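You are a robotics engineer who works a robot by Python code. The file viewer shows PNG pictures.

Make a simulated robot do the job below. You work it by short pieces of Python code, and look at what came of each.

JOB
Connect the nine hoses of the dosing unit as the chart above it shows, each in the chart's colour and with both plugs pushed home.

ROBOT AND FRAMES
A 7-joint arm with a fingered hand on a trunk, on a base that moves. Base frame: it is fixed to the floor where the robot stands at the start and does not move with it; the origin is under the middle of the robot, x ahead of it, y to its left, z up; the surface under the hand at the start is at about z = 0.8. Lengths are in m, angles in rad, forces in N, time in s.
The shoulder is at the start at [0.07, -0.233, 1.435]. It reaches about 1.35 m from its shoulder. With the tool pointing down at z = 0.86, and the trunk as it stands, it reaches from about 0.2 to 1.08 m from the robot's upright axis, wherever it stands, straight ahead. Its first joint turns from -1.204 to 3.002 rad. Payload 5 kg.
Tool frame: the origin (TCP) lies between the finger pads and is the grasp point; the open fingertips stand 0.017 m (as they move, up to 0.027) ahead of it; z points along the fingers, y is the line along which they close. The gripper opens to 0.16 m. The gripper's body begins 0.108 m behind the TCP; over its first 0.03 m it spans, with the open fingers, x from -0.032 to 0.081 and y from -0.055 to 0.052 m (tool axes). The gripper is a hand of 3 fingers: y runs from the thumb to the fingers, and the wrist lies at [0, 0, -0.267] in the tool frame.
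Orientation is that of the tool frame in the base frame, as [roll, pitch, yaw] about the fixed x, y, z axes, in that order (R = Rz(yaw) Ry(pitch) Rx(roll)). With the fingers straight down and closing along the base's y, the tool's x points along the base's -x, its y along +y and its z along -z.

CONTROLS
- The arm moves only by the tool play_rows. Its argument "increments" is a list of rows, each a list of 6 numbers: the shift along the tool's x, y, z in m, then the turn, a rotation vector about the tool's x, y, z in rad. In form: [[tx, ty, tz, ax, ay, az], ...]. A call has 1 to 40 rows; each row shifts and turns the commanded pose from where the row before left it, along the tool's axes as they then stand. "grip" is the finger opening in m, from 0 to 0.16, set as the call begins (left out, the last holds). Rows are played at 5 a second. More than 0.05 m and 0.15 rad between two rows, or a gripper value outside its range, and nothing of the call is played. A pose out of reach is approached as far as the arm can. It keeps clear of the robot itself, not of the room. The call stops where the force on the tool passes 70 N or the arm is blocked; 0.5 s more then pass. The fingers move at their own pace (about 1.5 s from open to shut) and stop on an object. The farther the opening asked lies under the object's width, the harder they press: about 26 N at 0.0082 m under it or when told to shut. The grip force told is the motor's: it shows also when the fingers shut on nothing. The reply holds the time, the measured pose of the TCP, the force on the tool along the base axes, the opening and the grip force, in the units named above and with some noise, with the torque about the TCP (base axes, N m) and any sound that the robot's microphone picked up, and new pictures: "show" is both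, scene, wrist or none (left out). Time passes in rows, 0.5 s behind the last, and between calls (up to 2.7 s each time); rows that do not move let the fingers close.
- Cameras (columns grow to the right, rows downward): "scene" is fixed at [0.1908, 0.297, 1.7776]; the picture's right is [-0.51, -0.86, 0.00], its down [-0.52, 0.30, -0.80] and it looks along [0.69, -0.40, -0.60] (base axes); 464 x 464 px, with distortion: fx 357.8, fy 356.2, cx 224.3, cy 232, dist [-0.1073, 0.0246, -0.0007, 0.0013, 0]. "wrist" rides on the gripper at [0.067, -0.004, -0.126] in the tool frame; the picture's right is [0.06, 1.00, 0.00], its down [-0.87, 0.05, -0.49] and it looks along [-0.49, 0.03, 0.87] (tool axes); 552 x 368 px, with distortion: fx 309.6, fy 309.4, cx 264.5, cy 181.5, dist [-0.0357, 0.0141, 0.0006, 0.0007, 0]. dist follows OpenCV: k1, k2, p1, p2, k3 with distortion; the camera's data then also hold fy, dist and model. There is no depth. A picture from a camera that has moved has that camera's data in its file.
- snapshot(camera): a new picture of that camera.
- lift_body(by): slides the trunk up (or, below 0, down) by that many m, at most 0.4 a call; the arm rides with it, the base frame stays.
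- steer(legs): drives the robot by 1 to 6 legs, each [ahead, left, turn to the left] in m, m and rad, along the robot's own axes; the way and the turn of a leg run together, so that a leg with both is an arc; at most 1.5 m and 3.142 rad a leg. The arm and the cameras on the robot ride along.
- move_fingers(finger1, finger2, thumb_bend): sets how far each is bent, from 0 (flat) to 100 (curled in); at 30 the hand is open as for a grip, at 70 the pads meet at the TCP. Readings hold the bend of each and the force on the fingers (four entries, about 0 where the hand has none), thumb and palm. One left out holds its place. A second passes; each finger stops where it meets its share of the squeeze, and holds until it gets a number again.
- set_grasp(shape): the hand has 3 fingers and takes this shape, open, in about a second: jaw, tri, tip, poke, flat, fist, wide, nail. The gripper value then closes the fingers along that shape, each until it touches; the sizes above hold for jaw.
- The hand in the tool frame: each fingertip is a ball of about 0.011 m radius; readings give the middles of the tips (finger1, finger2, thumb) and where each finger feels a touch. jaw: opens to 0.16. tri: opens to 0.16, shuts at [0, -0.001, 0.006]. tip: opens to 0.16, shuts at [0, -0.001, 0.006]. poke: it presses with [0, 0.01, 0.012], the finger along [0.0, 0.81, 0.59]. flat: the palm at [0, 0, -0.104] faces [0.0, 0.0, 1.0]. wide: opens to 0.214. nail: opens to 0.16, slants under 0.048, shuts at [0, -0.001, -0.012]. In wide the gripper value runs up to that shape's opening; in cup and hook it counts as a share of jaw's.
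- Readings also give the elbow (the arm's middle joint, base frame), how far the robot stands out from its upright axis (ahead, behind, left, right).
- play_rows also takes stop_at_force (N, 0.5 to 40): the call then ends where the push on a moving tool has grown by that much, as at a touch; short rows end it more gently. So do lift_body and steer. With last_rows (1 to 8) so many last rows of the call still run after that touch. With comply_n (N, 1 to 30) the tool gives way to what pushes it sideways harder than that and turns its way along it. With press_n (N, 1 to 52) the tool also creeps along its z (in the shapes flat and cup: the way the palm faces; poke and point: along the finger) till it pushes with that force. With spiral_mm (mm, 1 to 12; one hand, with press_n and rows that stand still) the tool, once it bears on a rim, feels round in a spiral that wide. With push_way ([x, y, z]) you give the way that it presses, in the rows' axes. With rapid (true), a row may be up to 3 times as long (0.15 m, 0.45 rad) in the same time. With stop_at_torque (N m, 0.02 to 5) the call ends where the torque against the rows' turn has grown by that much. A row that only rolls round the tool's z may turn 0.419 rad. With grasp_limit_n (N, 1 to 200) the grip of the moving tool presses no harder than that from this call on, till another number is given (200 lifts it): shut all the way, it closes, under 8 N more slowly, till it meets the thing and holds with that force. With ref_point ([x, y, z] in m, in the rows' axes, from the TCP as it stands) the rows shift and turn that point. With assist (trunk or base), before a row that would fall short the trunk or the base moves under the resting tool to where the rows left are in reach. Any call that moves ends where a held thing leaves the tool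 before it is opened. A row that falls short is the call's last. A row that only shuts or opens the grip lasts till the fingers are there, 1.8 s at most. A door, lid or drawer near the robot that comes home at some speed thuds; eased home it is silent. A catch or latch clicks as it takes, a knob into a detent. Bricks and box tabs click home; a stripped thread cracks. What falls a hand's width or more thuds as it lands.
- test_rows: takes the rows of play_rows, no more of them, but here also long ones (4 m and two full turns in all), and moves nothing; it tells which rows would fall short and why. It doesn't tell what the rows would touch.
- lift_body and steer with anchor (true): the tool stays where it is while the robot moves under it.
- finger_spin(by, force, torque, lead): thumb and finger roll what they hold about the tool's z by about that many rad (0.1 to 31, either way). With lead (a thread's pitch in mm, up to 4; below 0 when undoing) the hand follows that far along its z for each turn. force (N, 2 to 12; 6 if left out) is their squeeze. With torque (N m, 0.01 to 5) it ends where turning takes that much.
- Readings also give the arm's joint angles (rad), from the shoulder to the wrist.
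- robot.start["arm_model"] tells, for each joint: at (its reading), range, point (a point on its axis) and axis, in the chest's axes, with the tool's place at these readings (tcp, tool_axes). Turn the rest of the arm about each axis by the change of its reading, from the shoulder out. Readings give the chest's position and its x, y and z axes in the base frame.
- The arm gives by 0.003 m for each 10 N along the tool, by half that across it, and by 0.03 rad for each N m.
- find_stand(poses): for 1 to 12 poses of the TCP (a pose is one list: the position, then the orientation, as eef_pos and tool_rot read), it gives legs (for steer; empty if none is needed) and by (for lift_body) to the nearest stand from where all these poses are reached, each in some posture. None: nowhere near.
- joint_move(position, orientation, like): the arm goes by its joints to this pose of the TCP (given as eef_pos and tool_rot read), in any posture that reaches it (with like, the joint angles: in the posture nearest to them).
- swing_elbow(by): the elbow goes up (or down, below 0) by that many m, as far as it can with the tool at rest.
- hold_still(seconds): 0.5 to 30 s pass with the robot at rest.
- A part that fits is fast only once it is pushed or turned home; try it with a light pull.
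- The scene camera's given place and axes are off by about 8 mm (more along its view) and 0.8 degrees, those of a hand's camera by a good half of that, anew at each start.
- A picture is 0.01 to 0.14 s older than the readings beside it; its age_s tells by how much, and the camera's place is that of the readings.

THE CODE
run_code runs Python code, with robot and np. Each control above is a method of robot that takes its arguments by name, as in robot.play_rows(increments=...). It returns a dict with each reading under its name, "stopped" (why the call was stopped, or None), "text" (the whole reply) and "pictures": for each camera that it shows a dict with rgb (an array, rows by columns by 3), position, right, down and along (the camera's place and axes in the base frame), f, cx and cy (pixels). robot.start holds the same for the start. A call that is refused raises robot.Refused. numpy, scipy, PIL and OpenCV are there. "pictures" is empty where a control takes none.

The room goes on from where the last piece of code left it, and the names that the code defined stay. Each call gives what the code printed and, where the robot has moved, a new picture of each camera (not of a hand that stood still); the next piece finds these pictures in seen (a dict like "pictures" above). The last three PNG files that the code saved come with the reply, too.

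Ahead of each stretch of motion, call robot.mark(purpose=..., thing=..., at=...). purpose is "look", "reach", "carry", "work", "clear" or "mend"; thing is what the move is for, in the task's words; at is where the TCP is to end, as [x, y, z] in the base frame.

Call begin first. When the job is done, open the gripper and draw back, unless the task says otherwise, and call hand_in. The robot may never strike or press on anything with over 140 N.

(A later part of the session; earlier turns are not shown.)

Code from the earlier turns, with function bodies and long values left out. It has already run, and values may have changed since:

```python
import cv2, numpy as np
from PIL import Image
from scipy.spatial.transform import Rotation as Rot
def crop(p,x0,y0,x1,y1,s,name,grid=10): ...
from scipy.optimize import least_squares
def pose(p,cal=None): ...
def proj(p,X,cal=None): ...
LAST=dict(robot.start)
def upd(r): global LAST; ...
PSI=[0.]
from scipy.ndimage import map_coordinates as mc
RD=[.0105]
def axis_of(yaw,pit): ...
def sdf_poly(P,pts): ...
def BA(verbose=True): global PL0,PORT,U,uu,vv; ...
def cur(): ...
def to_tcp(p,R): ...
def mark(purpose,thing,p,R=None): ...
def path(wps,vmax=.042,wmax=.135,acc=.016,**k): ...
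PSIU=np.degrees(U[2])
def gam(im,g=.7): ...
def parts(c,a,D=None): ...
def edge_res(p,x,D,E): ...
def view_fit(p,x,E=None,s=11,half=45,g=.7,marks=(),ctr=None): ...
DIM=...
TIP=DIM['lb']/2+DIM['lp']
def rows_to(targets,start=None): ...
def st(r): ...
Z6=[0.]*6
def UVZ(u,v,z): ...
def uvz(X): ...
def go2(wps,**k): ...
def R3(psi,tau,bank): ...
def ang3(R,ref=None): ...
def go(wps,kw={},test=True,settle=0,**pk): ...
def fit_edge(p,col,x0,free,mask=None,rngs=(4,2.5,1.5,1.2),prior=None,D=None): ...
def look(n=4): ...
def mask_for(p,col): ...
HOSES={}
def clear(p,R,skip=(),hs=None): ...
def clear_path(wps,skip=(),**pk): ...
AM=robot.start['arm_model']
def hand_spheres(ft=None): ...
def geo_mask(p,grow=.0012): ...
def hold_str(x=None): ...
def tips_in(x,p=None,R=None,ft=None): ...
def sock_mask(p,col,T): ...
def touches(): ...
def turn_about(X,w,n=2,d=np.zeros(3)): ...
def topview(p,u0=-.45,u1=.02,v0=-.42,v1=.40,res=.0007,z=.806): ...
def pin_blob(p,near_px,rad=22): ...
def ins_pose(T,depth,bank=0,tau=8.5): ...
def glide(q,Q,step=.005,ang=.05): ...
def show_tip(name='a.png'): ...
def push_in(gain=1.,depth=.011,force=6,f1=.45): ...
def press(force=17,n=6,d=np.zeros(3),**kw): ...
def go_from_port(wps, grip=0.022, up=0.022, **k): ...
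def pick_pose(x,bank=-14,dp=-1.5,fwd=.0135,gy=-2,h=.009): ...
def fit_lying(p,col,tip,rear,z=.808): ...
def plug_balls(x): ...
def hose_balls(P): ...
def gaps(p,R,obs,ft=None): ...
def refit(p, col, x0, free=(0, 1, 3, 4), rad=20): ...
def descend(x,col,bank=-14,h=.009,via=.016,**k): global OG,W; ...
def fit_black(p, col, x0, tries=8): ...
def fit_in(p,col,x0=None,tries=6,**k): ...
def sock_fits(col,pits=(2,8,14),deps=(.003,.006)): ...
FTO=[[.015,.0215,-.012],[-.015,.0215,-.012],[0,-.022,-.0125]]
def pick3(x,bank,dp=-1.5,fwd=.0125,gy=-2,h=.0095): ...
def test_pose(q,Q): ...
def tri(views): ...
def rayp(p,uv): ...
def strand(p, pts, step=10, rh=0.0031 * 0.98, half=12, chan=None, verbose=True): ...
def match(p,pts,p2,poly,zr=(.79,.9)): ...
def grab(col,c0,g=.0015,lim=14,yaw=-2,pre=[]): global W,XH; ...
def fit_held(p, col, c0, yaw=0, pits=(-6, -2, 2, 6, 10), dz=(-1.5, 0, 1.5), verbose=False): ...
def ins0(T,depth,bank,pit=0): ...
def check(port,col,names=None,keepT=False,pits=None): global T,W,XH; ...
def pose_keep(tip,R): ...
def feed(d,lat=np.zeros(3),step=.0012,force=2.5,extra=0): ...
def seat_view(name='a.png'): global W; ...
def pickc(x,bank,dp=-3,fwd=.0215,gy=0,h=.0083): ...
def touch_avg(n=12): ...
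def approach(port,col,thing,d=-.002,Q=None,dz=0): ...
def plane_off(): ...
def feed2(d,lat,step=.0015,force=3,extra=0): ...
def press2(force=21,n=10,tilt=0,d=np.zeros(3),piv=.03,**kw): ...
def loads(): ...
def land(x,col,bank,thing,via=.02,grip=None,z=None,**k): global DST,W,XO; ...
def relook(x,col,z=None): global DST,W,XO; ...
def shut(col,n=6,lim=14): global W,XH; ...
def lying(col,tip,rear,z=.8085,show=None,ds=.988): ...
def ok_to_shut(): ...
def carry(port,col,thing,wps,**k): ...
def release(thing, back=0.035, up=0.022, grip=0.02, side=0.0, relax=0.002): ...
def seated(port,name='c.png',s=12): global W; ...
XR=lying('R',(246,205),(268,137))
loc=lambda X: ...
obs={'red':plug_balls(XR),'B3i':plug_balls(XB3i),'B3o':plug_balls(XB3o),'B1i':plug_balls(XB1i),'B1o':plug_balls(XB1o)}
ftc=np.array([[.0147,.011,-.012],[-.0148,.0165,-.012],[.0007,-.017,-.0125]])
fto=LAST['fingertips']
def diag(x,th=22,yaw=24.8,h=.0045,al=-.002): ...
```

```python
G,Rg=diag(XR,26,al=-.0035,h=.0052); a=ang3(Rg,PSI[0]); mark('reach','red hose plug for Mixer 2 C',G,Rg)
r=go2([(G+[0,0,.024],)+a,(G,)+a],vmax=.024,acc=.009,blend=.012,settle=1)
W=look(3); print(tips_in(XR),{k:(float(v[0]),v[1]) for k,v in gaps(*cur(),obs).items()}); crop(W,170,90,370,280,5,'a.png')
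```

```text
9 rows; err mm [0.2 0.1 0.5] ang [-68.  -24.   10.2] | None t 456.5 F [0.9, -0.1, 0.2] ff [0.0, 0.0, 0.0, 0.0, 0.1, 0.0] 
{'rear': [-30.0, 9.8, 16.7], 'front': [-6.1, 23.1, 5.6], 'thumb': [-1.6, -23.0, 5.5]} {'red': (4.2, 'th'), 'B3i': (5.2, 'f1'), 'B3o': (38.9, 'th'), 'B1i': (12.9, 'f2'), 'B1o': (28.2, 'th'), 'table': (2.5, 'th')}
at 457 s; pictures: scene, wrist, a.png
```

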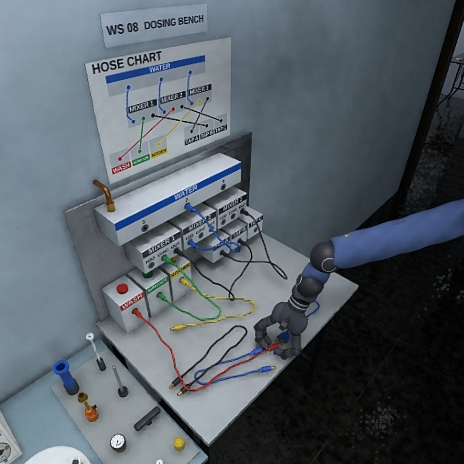

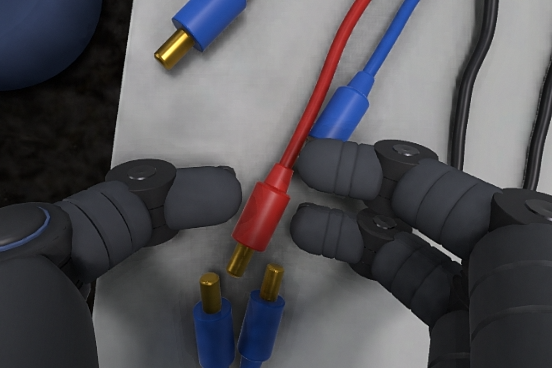

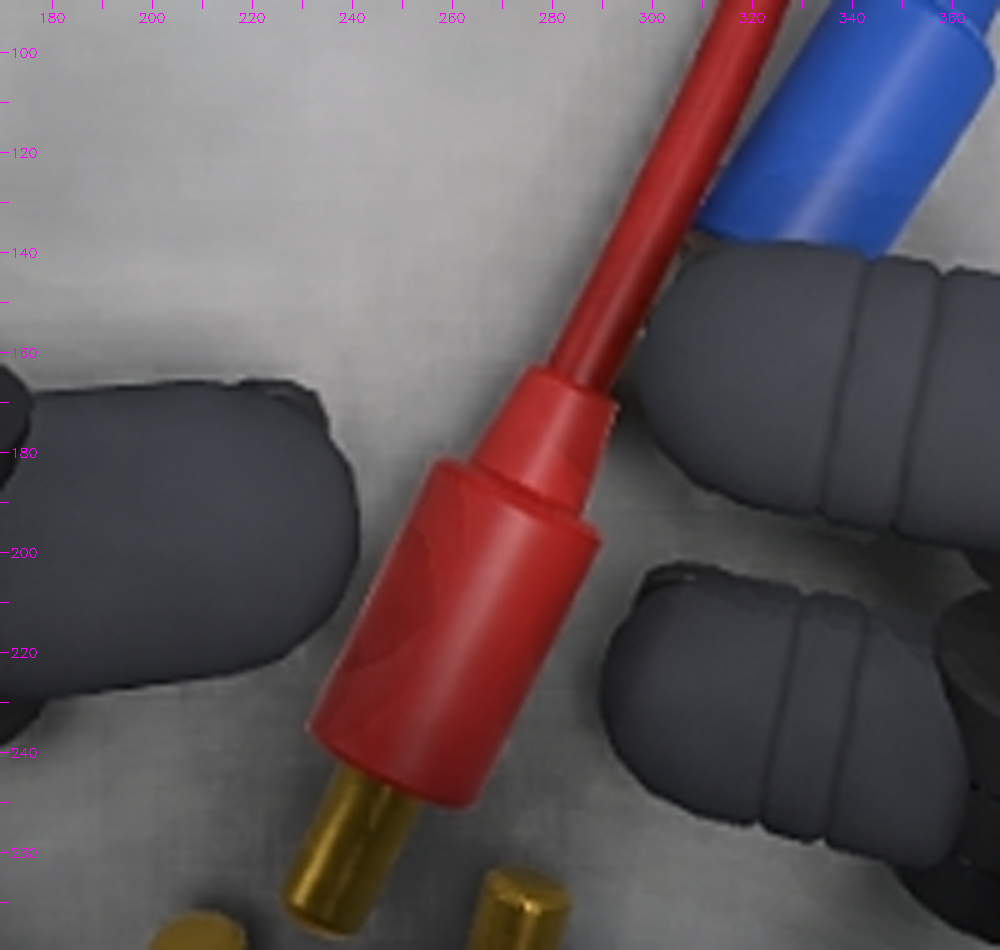

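```python
r=upd(robot.play_rows(increments=[Z6]*5,grip=0,grasp_limit_n=10)); st(r); print(r['fingertips'],r['opening'],r['finger_force'],r.get('touch'))
W=look(3); print(tips_in(XR)); crop(W,170,90,370,280,5,'a.png')
```

```text
None | t 458.3 F(u,v,z) [-0.   0.2  1.9] mean [0.16, -0.06, 0.68] ff [0.1, 6.3, 0.1, 0.1, 5.5, 0.0] []
[[0.0148, 0.0073, -0.0133], [-0.0154, 0.014, -0.0114], [-0.0003, -0.0139, -0.0142]] 0.0035 4.7 [None, [-0.0142, 0.007, -0.0049], [-0.0054, -0.0066, -0.0075]]
{'rear': [-25.9, -0.2, 16.0], 'front': [-4.0, 18.5, 4.6], 'thumb': [-4.7, -13.1, 8.1]}
at 459 s; pictures: scene, wrist, a.png
```

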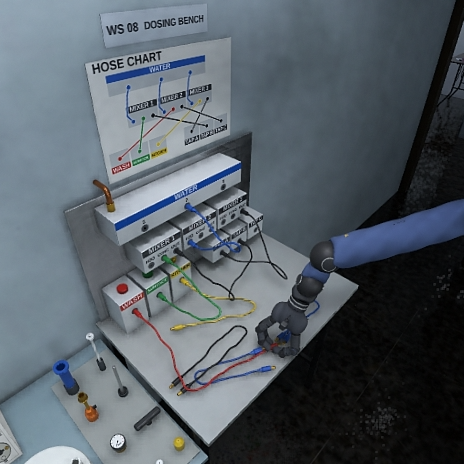

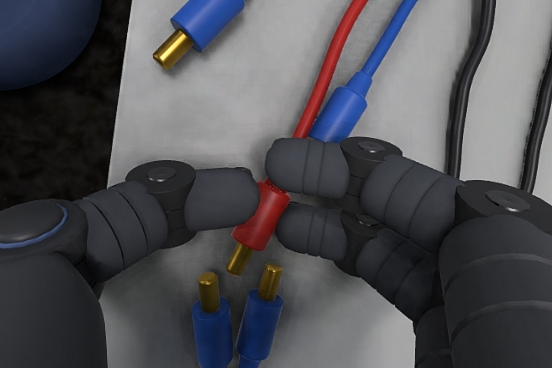

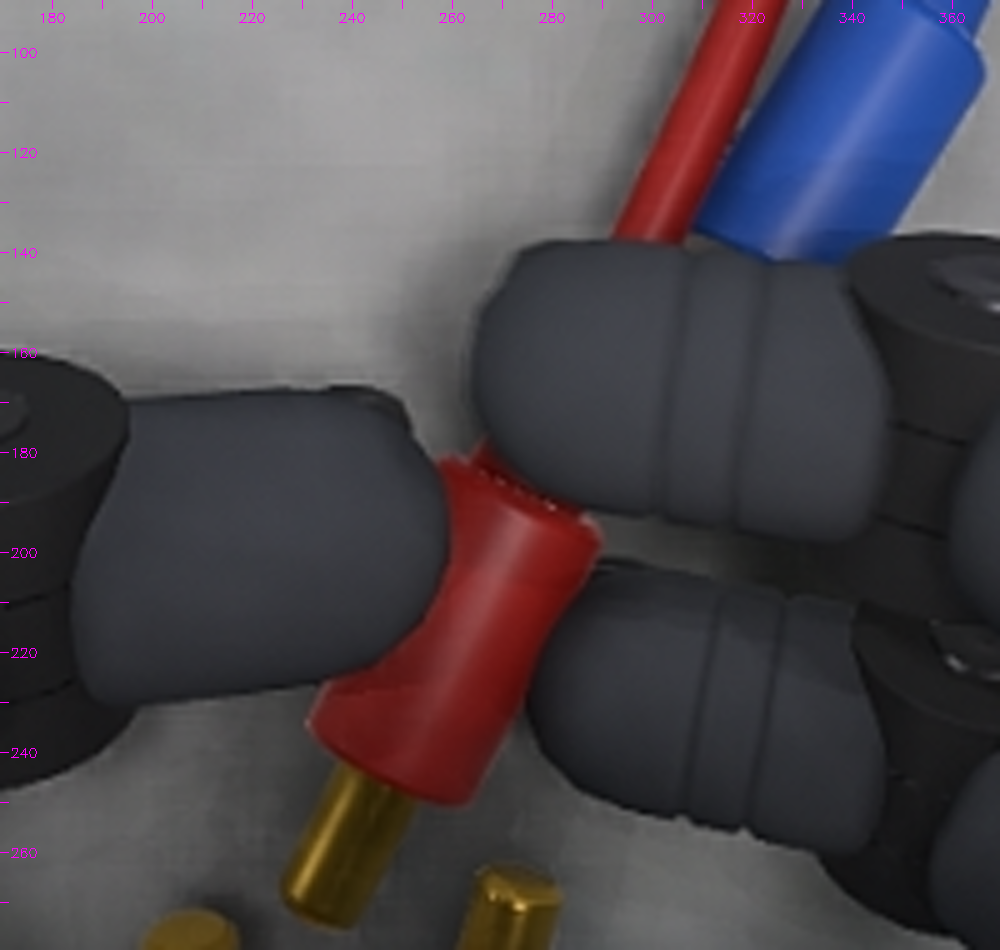

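```python
p,R=cur(); a=ang3(R,PSI[0]); Q=Rot.from_euler('z',14,degrees=True).as_matrix(); C1=UVZ(-.308,.018,XR[2]); E=C1+Q@(p-XR[:3])-[0,0,.0007]; a1=(a[0]+14,a[1],a[2])
mark('carry','red hose plug, to free bench for the proper grip',E,Q@R)
r=go([(p+[0,0,.026],)+a,(E+[0,0,.026],)+a1,(E,)+a1],vmax=.018,acc=.008,blend=.012,settle=1); print(r['fingertips'],r.get('touch'))
W=look(3); crop(W,170,90,370,280,5,'a.png')
```

```text
10 rows; err mm [-1.6 -0.3 -0.6] ang [-53.9 -23.8  10.5] | None t 461.2 F [-0.6, 0.4, 4.2] ff [0.0, 10.5, 0.1, 0.0, 6.1, 0.0] 
[[0.0147, 0.0085, -0.0127], [-0.0147, 0.0134, -0.0118], [-0.0001, -0.0152, -0.0129]] [None, [-0.0141, 0.0071, -0.0027], [-0.0063, -0.008, -0.0086]]
at 461 s; pictures: scene, wrist, a.png
```

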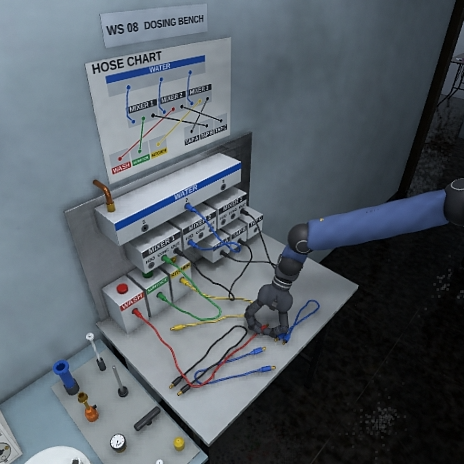

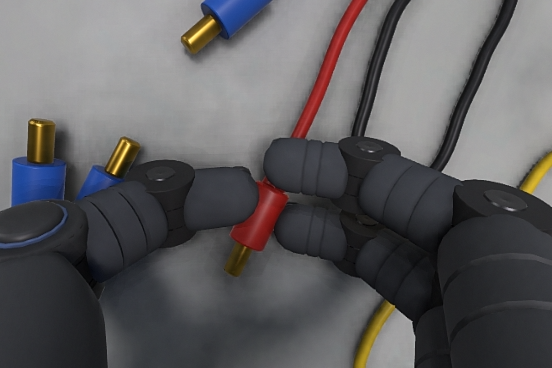

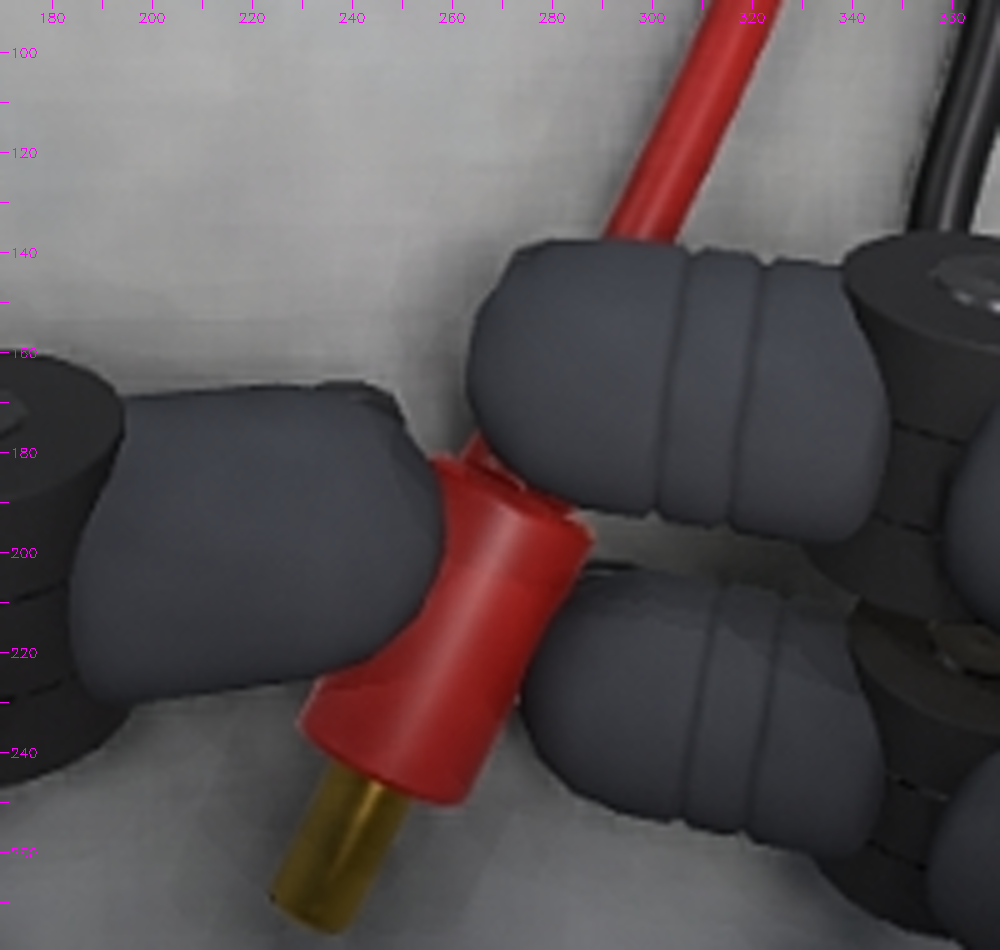

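```python
XR2=lying('R',(232,272),(283,165)) if False else np.r_[C1+(cur()[0]-E)*[1,1,0],XR[3]+np.radians(14),XR[4]]
G,Rg=pickc(XR2,3,dp=-1.5,h=.0085); a=ang3(Rg,PSI[0]); p,R=cur(); a0=ang3(R,PSI[0]); mark('reach','red hose plug for Mixer 2 C',G,Rg)
mid=((p+G)/2+[0,0,.007],)+tuple((np.array(a)+np.array(a0))/2)
rows,poses=path([mid,(G,)+a],vmax=.02,acc=.01,blend=.01)
ob={'red':plug_balls(XR2)}
for q,Q in poses: print(uvz(q),np.round(ang3(Q,PSI[0])),gaps(q,Q,ob,FTO))
r=upd(robot.play_rows(increments=[Z6]*3+rows+[Z6],grip=.02,grasp_limit_n=14)); st(r); PSI[0]=ang3(cur()[1],PSI[0])[0]
DS=.988; relook(XR2,'R')
```

```text
[-0.3098  0.0294  0.8176] [-55. -22.  10.] {'red': (np.float64(1.9), 'th'), 'table': (np.float64(2.3), 'th')}
[-0.3096  0.0311  0.8202] [-59. -19.   9.] {'red': (np.float64(3.0), 'th'), 'table': (np.float64(5.4), 'th')}
[-0.3094  0.0332  0.8223] [-64. -14.   7.] {'red': (np.float64(4.5), 'th'), 'table': (np.float64(8.1), 'th')}
[-0.3091  0.0353  0.8223] [-68. -10.   6.] {'red': (np.float64(5.5), 'th'), 'table': (np.float64(8.6), 'th')}
[-0.3089  0.0374  0.8202] [-73.  -5.   4.] {'red': (np.float64(6.2), 'th'), 'table': (np.float64(7.0), 'th')}
[-0.3087  0.0386  0.8186] [-76.  -2.   3.] {'red': (np.float64(5.4), 'f2'), 'table': (np.float64(5.9), 'th')}
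[-0.3087  0.0391  0.8181] [-77.  -1.   3.] {'red': (np.float64(5.0), 'f2'), 'table': (np.float64(5.4), 'th')}
None | t 464.9 F(u,v,z) [-0.2 -0.8  0. ] mean None ff [0.1, 0.0, 0.0, 0.0, 0.1, 0.1] []
fit 43.0 0.12 26 28 hold (array([20.3,  0.9, -9. ]), array([1.9, 2.5]))
on the table: scale 0.984 [-0.3072  0.0206  0.8082] pitch -1.9 (array([19.9,  0.9, -8.6]), array([1.9, 2.5])) {'rear': [-33.9, 20.4, 10.3], 'front': [-3.5, 19.9, 9.8], 'thumb': [-20.4, -22.3, 9.8]}
at 465 s; pictures: scene, wrist, a.png
```

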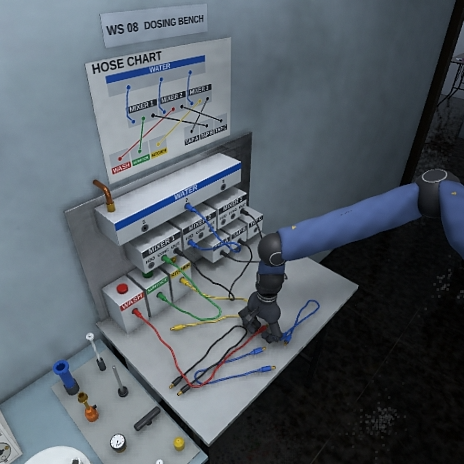

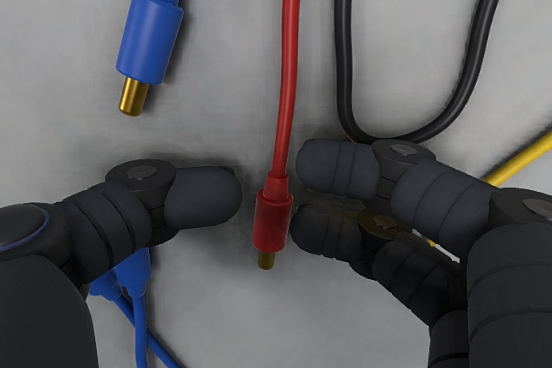

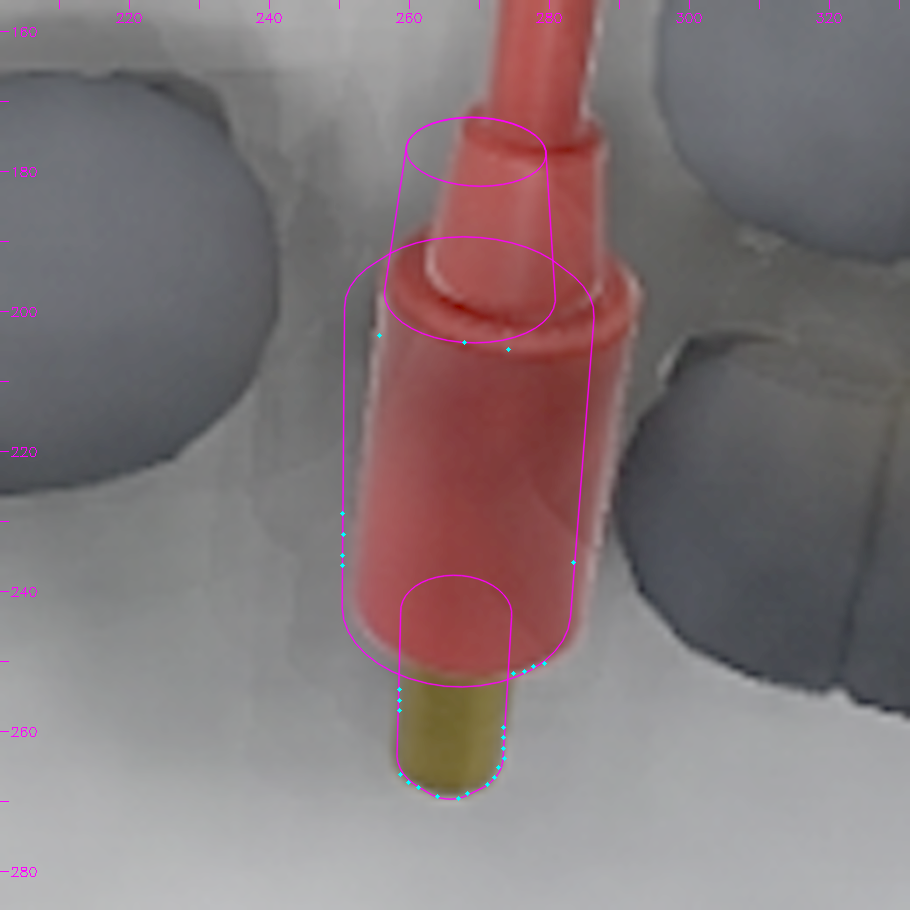

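```python
XR2=lying('R',(266,263),(278,177),show='b.png'); print(hold_str(XR2),tips_in(XR2))
```

```text
R [-0.3055  0.0214  0.8079] rel -94.9 pitch 0.4 scale 0.994 fit 0.17 79 88
(array([19.1,  2.5, -9.1]), array([-2.5,  5. ])) {'rear': [-33.9, 16.0, 12.0], 'front': [-3.7, 17.9, 10.3], 'thumb': [-17.2, -25.5, 10.9]}
at 465 s; pictures: b.png
```

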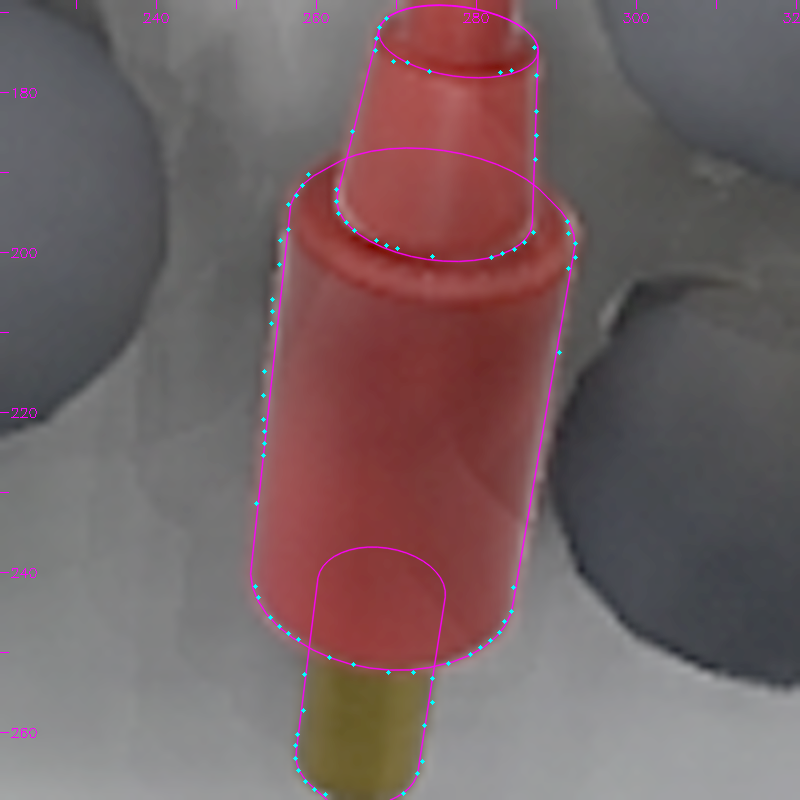

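```python
G,Rg=pickc(XR2,2,dp=-2,h=.0070,fwd=.0218); mark('reach','red hose plug for Mixer 2 C',G,Rg)
r=upd(robot.play_rows(increments=rows_to(glide(G,Rg,step=.003))+[Z6])); st(r); PSI[0]=ang3(cur()[1],PSI[0])[0]
DS=.99; relook(XR2,'R')
if ok_to_shut(): DS=DST-.008; shut('R')
```

```text
None | t 465.9 F(u,v,z) [0.3 0.1 0.1] mean None ff [0.1, 0.0, 0.0, 0.0, 0.1, 0.0] []
fit 94.5 0.2 79 92 hold (array([21. , -0.6, -3.8]), array([0. , 1.5]))
on the table: scale 0.996 [-0.3077  0.021   0.8078] pitch -0.1 (array([21.6, -0.5, -4.5]), array([0. , 1.5])) {'rear': [-36.5, 21.0, 5.2], 'front': [-6.2, 21.5, 5.4], 'thumb': [-21.7, -21.2, 5.9]}
h at thumb 5.1
None | t 467.9 F(u,v,z) [0.9 0.1 0.2] mean [-0.01, 0.21, 0.19] ff [0.0, 2.4, 0.0, 0.1, 3.2, 0.0] []
[[0.0147, 0.006, -0.0125], [-0.015, 0.014, -0.0111], [0.0002, -0.0168, -0.0134]] 0.0034 4.8 [None, [-0.0156, 0.0049, -0.0082], [-0.0007, -0.008, -0.009]]
fit 74.5 0.17 54 61 hold (array([21.8, -2.3, -5.3]), array([4.3, 1.7]))
at 468 s; pictures: scene, wrist, a.png
```

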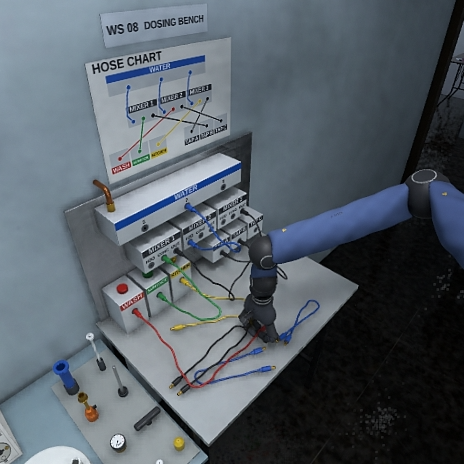

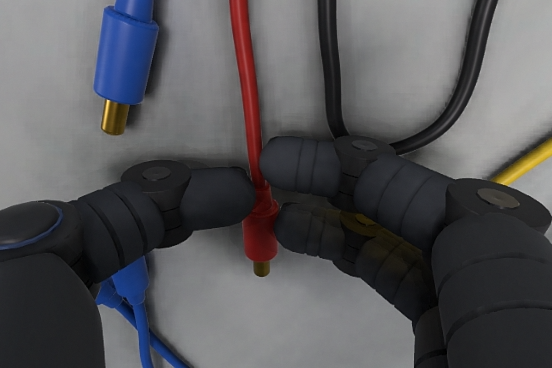

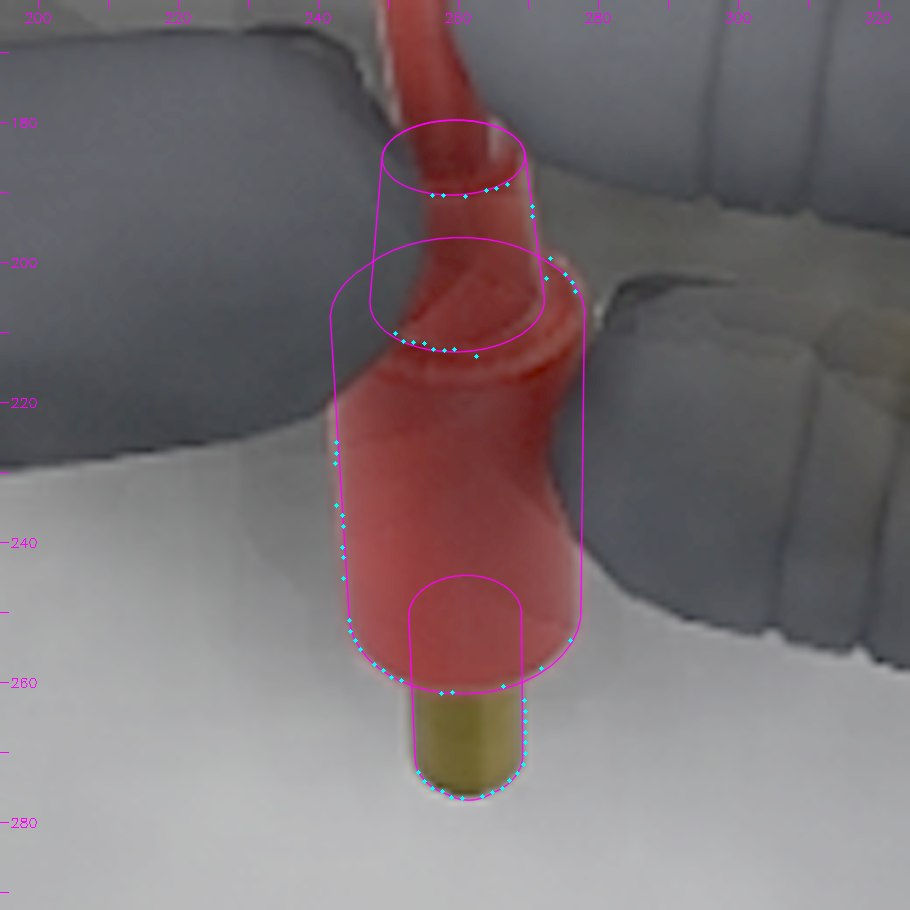

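```python
HS=hand_spheres(); T=PORT['M2C']+[0,0,.001]-vv*.0004
for b in(0,5,10,14,18):
    q,Q=ins0(T,.0157,b,1.5); print(b,np.round(ang3(Q,15),1),clear(q,Q,skip=('red',)))
q,Q=ins0(T,-.009,12,1.5); a=ang3(Q,15); p,R=cur(); a0=ang3(R,PSI[0])
wps=[(p+[0,0,.07]-vv*.005,a0[0]+8,2,4),(UVZ(-.27,-.025,.99),-25,4,11),(UVZ(-.17,-.012,1.03),a[0]-5,a[1],a[2]),(q-uu*.035,)+a,(q,)+a]
print(clear_path(wps,skip=('red',))); rows,poses=path(wps,vmax=.038); print(robot.test_rows(increments=rows)['text'][:200])
for p_,R_ in poses: print(uvz(p_),round(np.linalg.norm(p_-UVZ(-.037,.3,.885)),3))
```

```text
0 [11.4  2.8  0.1] {'table': (221, 'f1'), 'unit': (2, 'f2-M2'), 'plugs': (-10, 'palm-W2'), 'blue': (-9, 'palm'), 'yel': (152, 'f2'), 'K2': (53, 'f1'), 'grn': (94, 'f1'), 'K1': (139, 'th')}
5 [11.4  2.4  5.1] {'table': (220, 'th'), 'unit': (2, 'f2-M2'), 'plugs': (-1, 'palm-W2'), 'blue': (0, 'palm'), 'yel': (155, 'f2'), 'K2': (59, 'f2'), 'grn': (100, 'f1'), 'K1': (133, 'th')}
10 [11.3  2.1 10.1] {'table': (219, 'th'), 'unit': (2, 'f2-M2'), 'plugs': (4, 'f2-M2H'), 'blue': (10, 'f1'), 'yel': (158, 'f2'), 'K2': (63, 'f2'), 'grn': (107, 'f1'), 'K1': (128, 'th')}
14 [11.3  1.7 14.1] {'table': (218, 'th'), 'unit': (2, 'f2-M2'), 'plugs': (7, 'f2-M2H'), 'blue': (12, 'f1'), 'yel': (160, 'f2'), 'K2': (65, 'f2'), 'grn': (112, 'f2'), 'K1': (124, 'th')}
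18 [11.2  1.4 18.1] {'table': (216, 'th'), 'unit': (2, 'f2-M2'), 'plugs': (10, 'f2-M2H'), 'blue': (15, 'f1'), 'yel': (161, 'f2'), 'K2': (67, 'f2'), 'grn': (115, 'f2'), 'K1': (121, 'th')}
(17, {'table': (13, 'th', 0), 'unit': (26, 'f2-M2', 16), 'plugs': (9, 'f2-M2H', 16), 'blue': (-5, 'f1', 13), 'yel': (75, 'f2', 0), 'K2': (61, 'f2', 15), 'grn': (76, 'f1', 1), 'K1': (129, 'th', 16)})
every row is in reach
fingertips at the last pose, as now bent (base frame): [[0.992, -0.134, 1.033], [1.02, -0.121, 1.035], [1.011, -0.154, 1.03]]
[-0.3056  0.0415  0.824 ] 0.378
[-0.3056  0.0396  0.8506] 0.376
[-0.3021  0.0319  0.8832] 0.377
[-0.297   0.0224  0.9062] 0.381
[-0.2914  0.0125  0.9255] 0.386
[-0.2856  0.0023  0.9431] 0.392
[-0.2781 -0.0067  0.9599] 0.397
[-0.2677 -0.0136  0.9755] 0.4
[-0.2541 -0.0181  0.9897] 0.399
[-0.2365 -0.0197  1.002 ] 0.395
[-0.2142 -0.0177  1.0123] 0.385
[-0.1869 -0.0139  1.0216] 0.374
[-0.152  -0.0084  1.0295] 0.359
[-0.1155 -0.0018  1.0321] 0.345
[-0.0852  0.0021  1.0329] 0.336
[-0.0664  0.0024  1.0329] 0.334
[-0.0594  0.0024  1.0329] 0.333
at 468 s; pictures: scene, wrist
```

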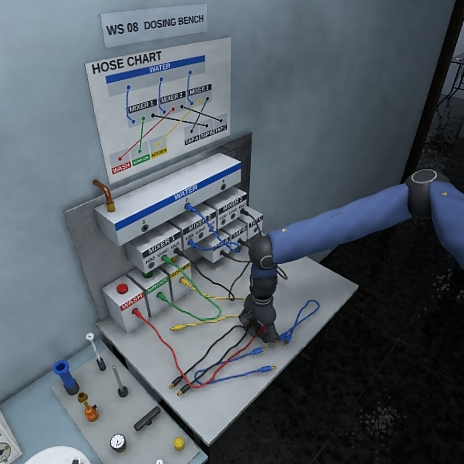

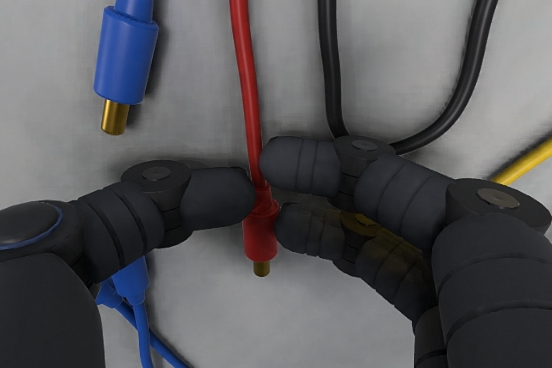

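```python
q,Q=ins0(T,-.009,16,1.5); a=ang3(Q,15)
wps=[(p+[0,0,.07]-vv*.005,a0[0]+8,2,4),(UVZ(-.26,-.04,.99),-25,4,13),(UVZ(-.14,-.04,1.028),a[0]-3,a[1],a[2]),(q-uu*.022-vv*.004,)+a,(q,)+a]
HOSES.pop('red'); print(clear_path(wps))
carry('M2C','R','red hose plug into Mixer 2 C',wps)
```

```text
(17, {'table': (13, 'th', 0), 'unit': (26, 'f2-M2', 16), 'plugs': (12, 'f2-M2H', 16), 'blue': (10, 'f1', 14), 'yel': (75, 'f2', 0), 'K2': (64, 'f2', 16), 'grn': (76, 'f1', 1), 'K1': (117, 'th', 13)})
(17, {'table': (13, 'th', 0), 'unit': (26, 'f2-M2', 16), 'plugs': (12, 'f2-M2H', 16), 'blue': (10, 'f1', 14), 'yel': (75, 'f2', 0), 'K2': (64, 'f2', 16), 'grn': (76, 'f1', 1), 'K1': (117, 'th', 13)})
18 rows; err mm [ 2.9 -1.3 -1.4] ang [10.9  1.7 16.4] | None t 471.8 F [1.0, 0.3, 0.3] ff [0.0, 2.0, 0.0, 0.0, 3.3, 0.0] 
[[0.0146, 0.0068, -0.0108], [-0.015, 0.0124, -0.0111], [-0.0002, -0.0161, -0.0134]] [None, [-0.015, 0.0056, -0.0091], [-0.0002, -0.0069, -0.0094]]
fit 61.0 0.13 50 56 hold (array([21.5, -3. , -5. ]), array([2.3, 3.2]))
ports [('M2C', array([-0.6, -0.7]), 1.01, 42), ('M2O', array([-0.7, -0.8]), 1.01, 48)] offset u,v,z [-0.6 -0.3 -0. ]
tip err (array([-6.3, -4.6,  0.3]), array([-3.2,  2.5])) {'rear': [-35.4, 9.5, 7.5], 'front': [-5.6, 13.7, 8.9], 'thumb': [-21.5, -13.7, 3.3]}
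forearm [-0.1081 -0.0394  1.3663] [1.794, 0.328, -2.119, 1.021, -1.061, 0.644, 0.621]
at 472 s; pictures: scene, wrist, a.png
```

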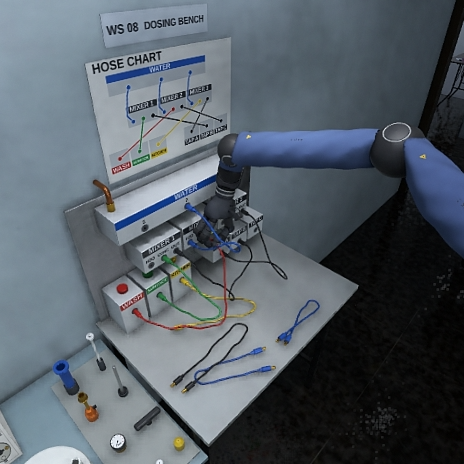

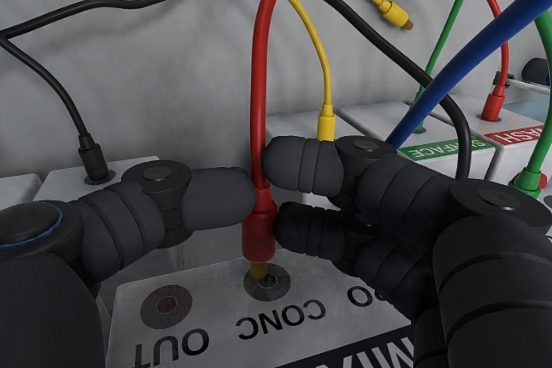

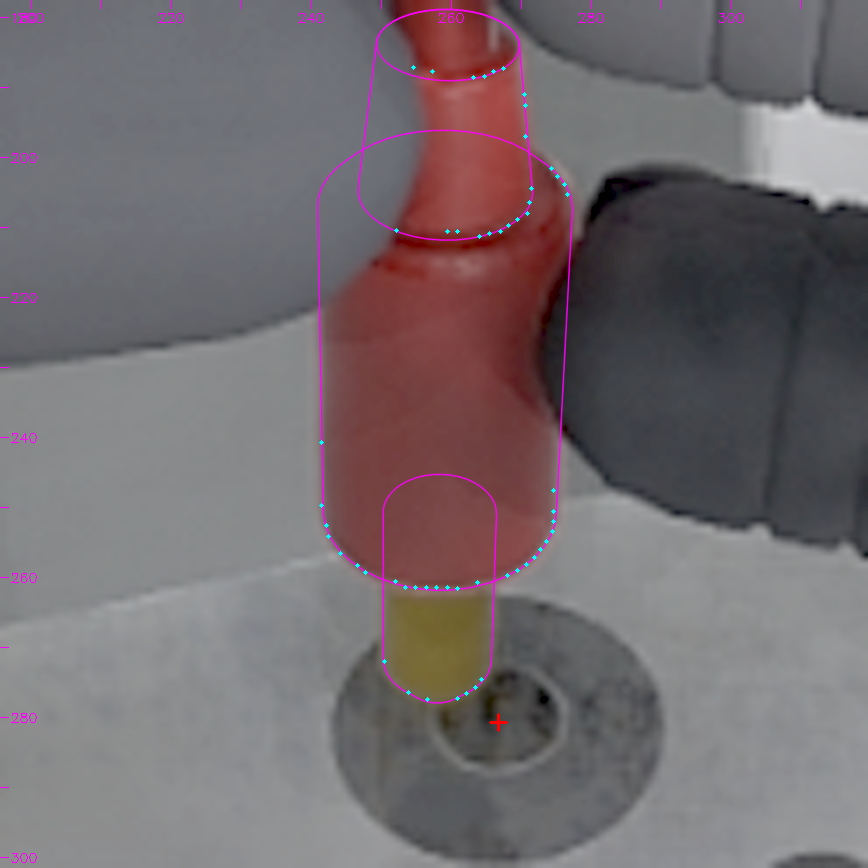

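```python
W8=look(8)
ims=[]
for n in('TA','WASH','M1C'):
    c=proj(W8,PORT[n])[0].astype(int); print(n,c); x0=min(max(c[0]-30,0),492); ims.append(gam(crop(W8,x0,c[1]-50,x0+60,c[1]+25,7,None),.55))
Image.fromarray(np.hstack(ims)).save('b.png')
def seat_fit(p,port,col,show=None):
    best=None
    for d in(.0157,.0137,.0117):
        x0=np.r_[PORT[port]+uu*(d-TIP),np.radians(PSIU),0]
        try: o=fit_edge(p,col,x0,range(5),mask=mask_for(p,col),rngs=(3,2,1.5,1.2),prior=lambda y:np.r_[(y[2]-x0[2])/.001,(y[3:]-x0[3:])/.03])
        except Exception as e: print(e); continue
        print(d,uvz(o[0][:3]+axis_of(*o[0][3:])*.01315)-uvz(PORT[port]),np.degrees(o[0][3:]).round(1),round(o[2],2),o[3],len(o[1]))
        if best is None or o[3]>best[3]: best=o
    if show: Image.fromarray(view_fit(p,best[0],best[1],s=10,half=40,g=.5,marks=[PORT[port]])).save(show)
seat_fit(W8,'TA','K','c.png')
```

```text
TA [ 99 176]
WASH [488 117]
M1C [508 220]
0.0157 [-0.001  -0.0005 -0.0004] [16.2 -0.3] 0.24 41 46
0.0137 [-0.0011 -0.0005 -0.0003] [16.3 -0.3] 0.16 40 41
0.0117 [-0.0011 -0.0006 -0.0003] [16.2 -0.3] 0.19 43 46
at 472 s; pictures: b.png, c.png
```

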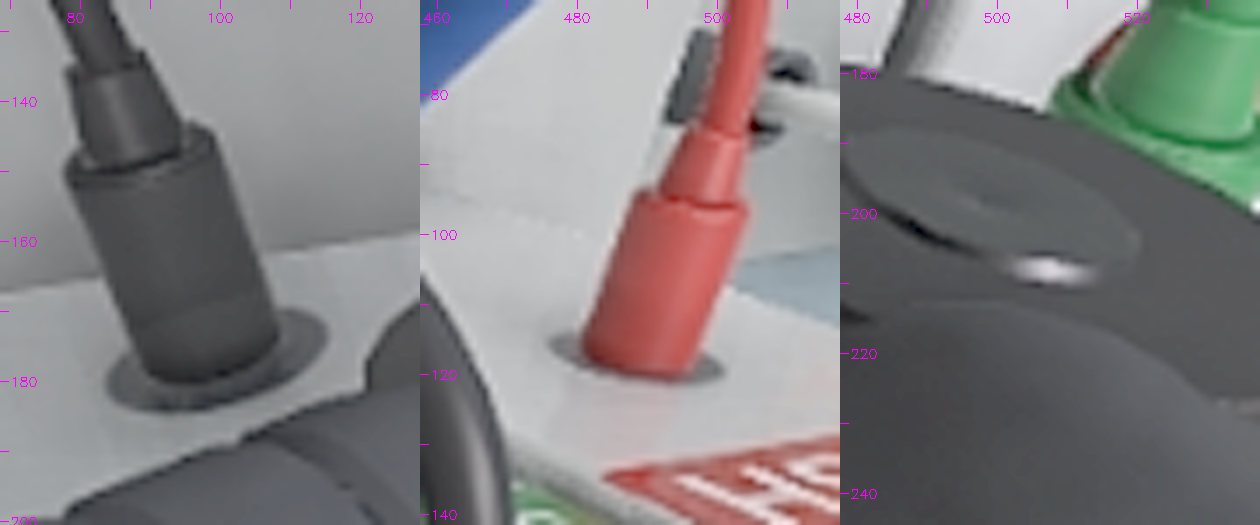

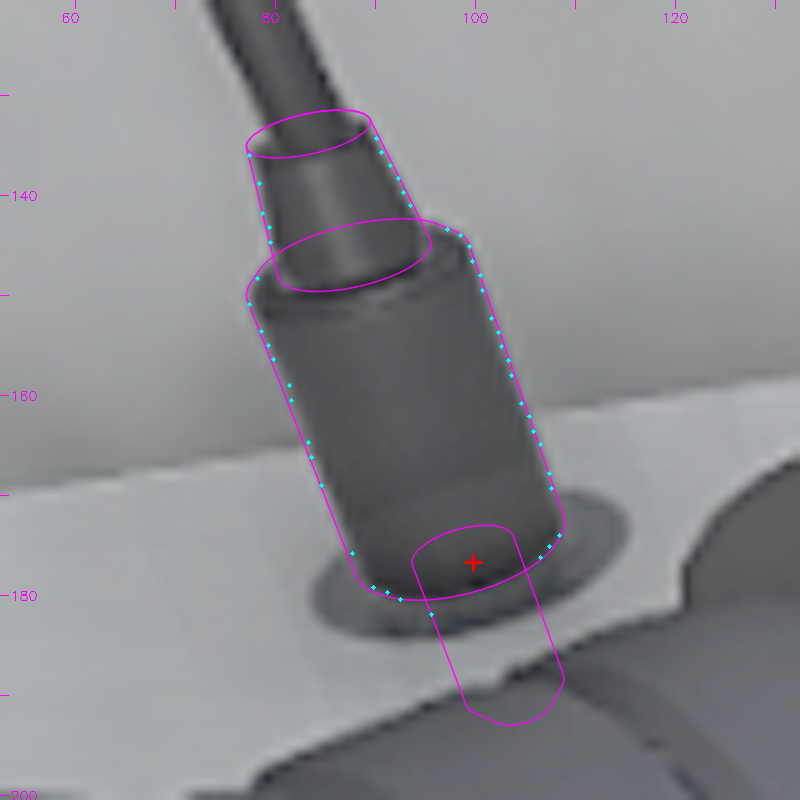

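```python
COL={'W1':'B','W2':'B','W3':'B','M1H':'B','M2H':'B','M3H':'B','SURF':'G','M1C':'G','WASH':'R','M2C':'R','KIT':'Y','M3C':'Y','M1O':'K','M2O':'K','M3O':'K','TA':'K','TB':'K','TC':'K'}
def gap_fit(p,port,s=9,half=34,verbose=True):
    col=COL[port]; X=PORT[port]; Rr,t=pose(p); ry=(X-t)/np.linalg.norm(X-t); e1=np.cross(ry,uu); e1/=np.linalg.norm(e1); e2=np.cross(ry,e1); m=mask_for(p,col); gm=geo_mask(p); best=None
    for d in(0,.002):
      for sh in(0,-.002,.002):
        x0=np.r_[X-uu*(d+.01315)+e1*sh,np.radians(PSIU),0]
        try: o=fit_edge(p,col,x0,range(5),mask=m,rngs=(3,2,1.5,1.2),prior=lambda y:np.r_[(y[:3]-x0[:3])@ry/.001,(y[3:]-x0[3:])/.02])
        except Exception: continue
        if best is None or o[3]>best[3]: best=o
    x,E=best[:2]; g=cv2.GaussianBlur(p['rgb'].astype(np.float32).mean(2),(0,0),.5); th=np.linspace(0,2*np.pi,64,endpoint=False); ring=RD[0]*(np.outer(np.cos(th),vv)+np.outer(np.sin(th),[0,0,1.]))
    F0=x[:3]+axis_of(*x[3:])*.01315; q=np.array([(F0-X)@e1,0,0])*1000; body=proj(p,parts(x[:3],axis_of(*x[3:]))[0]); q[1]=((F0-X)@e2)*1000
    for rg in(3.5,2,1.2):
        B_=X+(e1*q[0]+e2*q[1])*.001; O=proj(p,B_+ring); c0=O.mean(0); Tn=np.roll(O,-1,0)-np.roll(O,1,0); N=np.c_[Tn[:,1],-Tn[:,0]]; N/=np.linalg.norm(N,axis=1,keepdims=True); N*=np.sign(((O-c0)*N).sum(1))[:,None]
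        ts=np.arange(-rg,rg+.01,.1); P=O[:,None]+ts[None,:,None]*N[:,None]; V=mc(g,[P[...,1],P[...,0]],order=1,mode='nearest'); G=np.gradient(V,axis=1)*10; Gw=np.clip(G-.6*G.max(1,keepdims=True),0,None); e=O+N*((Gw*ts).sum(1)/(Gw.sum(1)+1e-9))[:,None]
        ok=(sdf_poly(body,e)>1.6)&gm[np.clip(e[:,1].round().astype(int),0,367),np.clip(e[:,0].round().astype(int),0,551)]; ok&=G.max(1)>.4*np.percentile(G.max(1)[ok],75); e=e[ok]
        def f(q):
            B_=X+(e1*q[0]+e2*q[1])*.001; y=np.r_[B_-uu*(q[2]*.001+.01315)+e1*q[3]*.001,np.radians(PSIU+q[4]),np.radians(q[5])]
            return np.r_[sdf_poly(proj(p,B_+ring),e),edge_res(p,y,DIM,E),q[3]/1.,q[4]/3,q[5]/3]
        so=least_squares(f,np.r_[q[:3],0,0,0],loss='cauchy',f_scale=.3,diff_step=None,x_scale=1.,jac=lambda q:np.stack([(f(q+.03*k)-f(q-.03*k))/.06 for k in np.eye(6)],1)); q=so.x
    if verbose: print(port,'gap mm',round(q[2],2),'view angle',round(np.degrees(np.arccos(ry@uu))),'dist',round(np.linalg.norm(X-t),2),'edges',len(e),len(E),'res',round(np.median(abs(so.fun)),2),q.round(1))
    B_=X+(e1*q[0]+e2*q[1])*.001; y=np.r_[B_-uu*(q[2]*.001+.01315)+e1*q[3]*.001,np.radians(PSIU+q[4]),np.radians(q[5])]
    im=view_fit(p,y,np.r_[E,np.c_[np.zeros((len(e),2)),e]],s=s,half=half,g=.5); return q[2],im
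def gaps_in(p,names,name='b.png',**k):
    ims=[]
    for n in names:
        try: ims.append(gap_fit(p,n,**k)[1])
        except Exception as ex: print(n,'failed',repr(ex)[:80])
    if ims: Image.fromarray(np.hstack(ims)).save(name)
gaps_in(W8,['TA','WASH'])
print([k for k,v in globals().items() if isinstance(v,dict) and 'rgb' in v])
```

```text
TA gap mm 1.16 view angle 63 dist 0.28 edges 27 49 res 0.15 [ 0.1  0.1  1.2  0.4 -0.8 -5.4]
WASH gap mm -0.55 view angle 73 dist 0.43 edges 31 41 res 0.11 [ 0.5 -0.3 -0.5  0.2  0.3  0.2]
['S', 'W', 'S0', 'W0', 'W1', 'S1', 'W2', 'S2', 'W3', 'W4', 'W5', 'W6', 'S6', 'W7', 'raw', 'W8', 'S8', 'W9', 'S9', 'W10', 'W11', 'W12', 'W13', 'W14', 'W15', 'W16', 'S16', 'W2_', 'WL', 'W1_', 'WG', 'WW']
at 472 s; pictures: b.png
```

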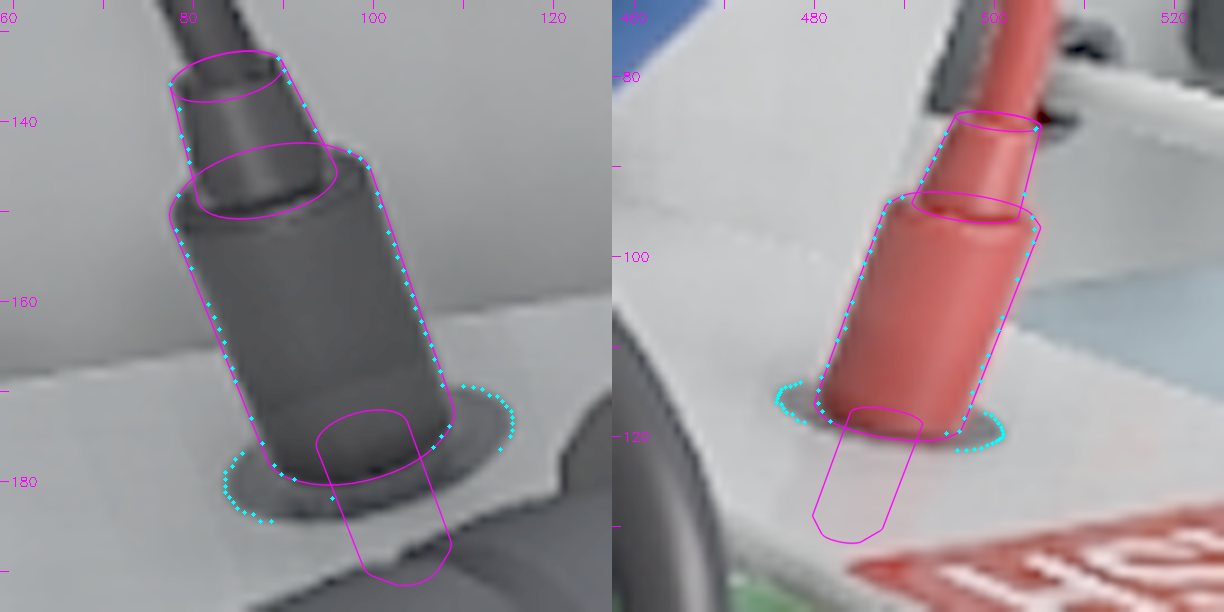

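```python
q,Q=ins0(T,-.0015,16,1.5); print(ang3(Q,15),clear(*ins0(T,.0157,16,1.5)))
approach('M2C','R','red hose plug into Mixer 2 C',d=-.0015,Q=Q,dz=.0004); plane_off()
```

```text
(np.float64(13.376514507423327), np.float64(0.6384743297396812), np.float64(16.04118004595539)) {'table': (217, 'th'), 'unit': (1, 'wrist-water'), 'plugs': (7, 'f2-M2H'), 'blue': (13, 'f1'), 'yel': (159, 'f2'), 'K2': (65, 'f2'), 'grn': (112, 'f2'), 'K1': (122, 'th')}
None | t 472.9 F(u,v,z) [-0.8  1.2 -1. ] mean None ff [0.1, 1.9, 0.1, 0.0, 3.3, 0.0] []
fit 72.0 0.1 51 53 hold (array([21.8, -3. , -5.3]), array([2.2, 3.5]))
ports [('M2C', array([0. , 2.1]), 1.015, 41), ('M2O', array([0. , 2.5]), 1.013, 48)] offset u,v,z [ 0.4 -0.1  1. ]
tip err (array([-1.2, -0.2, -0. ]), array([-0.5,  1.6])) {'rear': [-35.6, 9.4, 7.9], 'front': [-5.8, 13.7, 9.2], 'thumb': [-21.7, -13.8, 3.8]}
offset if at the face (v,z) [ 0.2 -1.4]
at 473 s; pictures: scene, wrist, a.png
```

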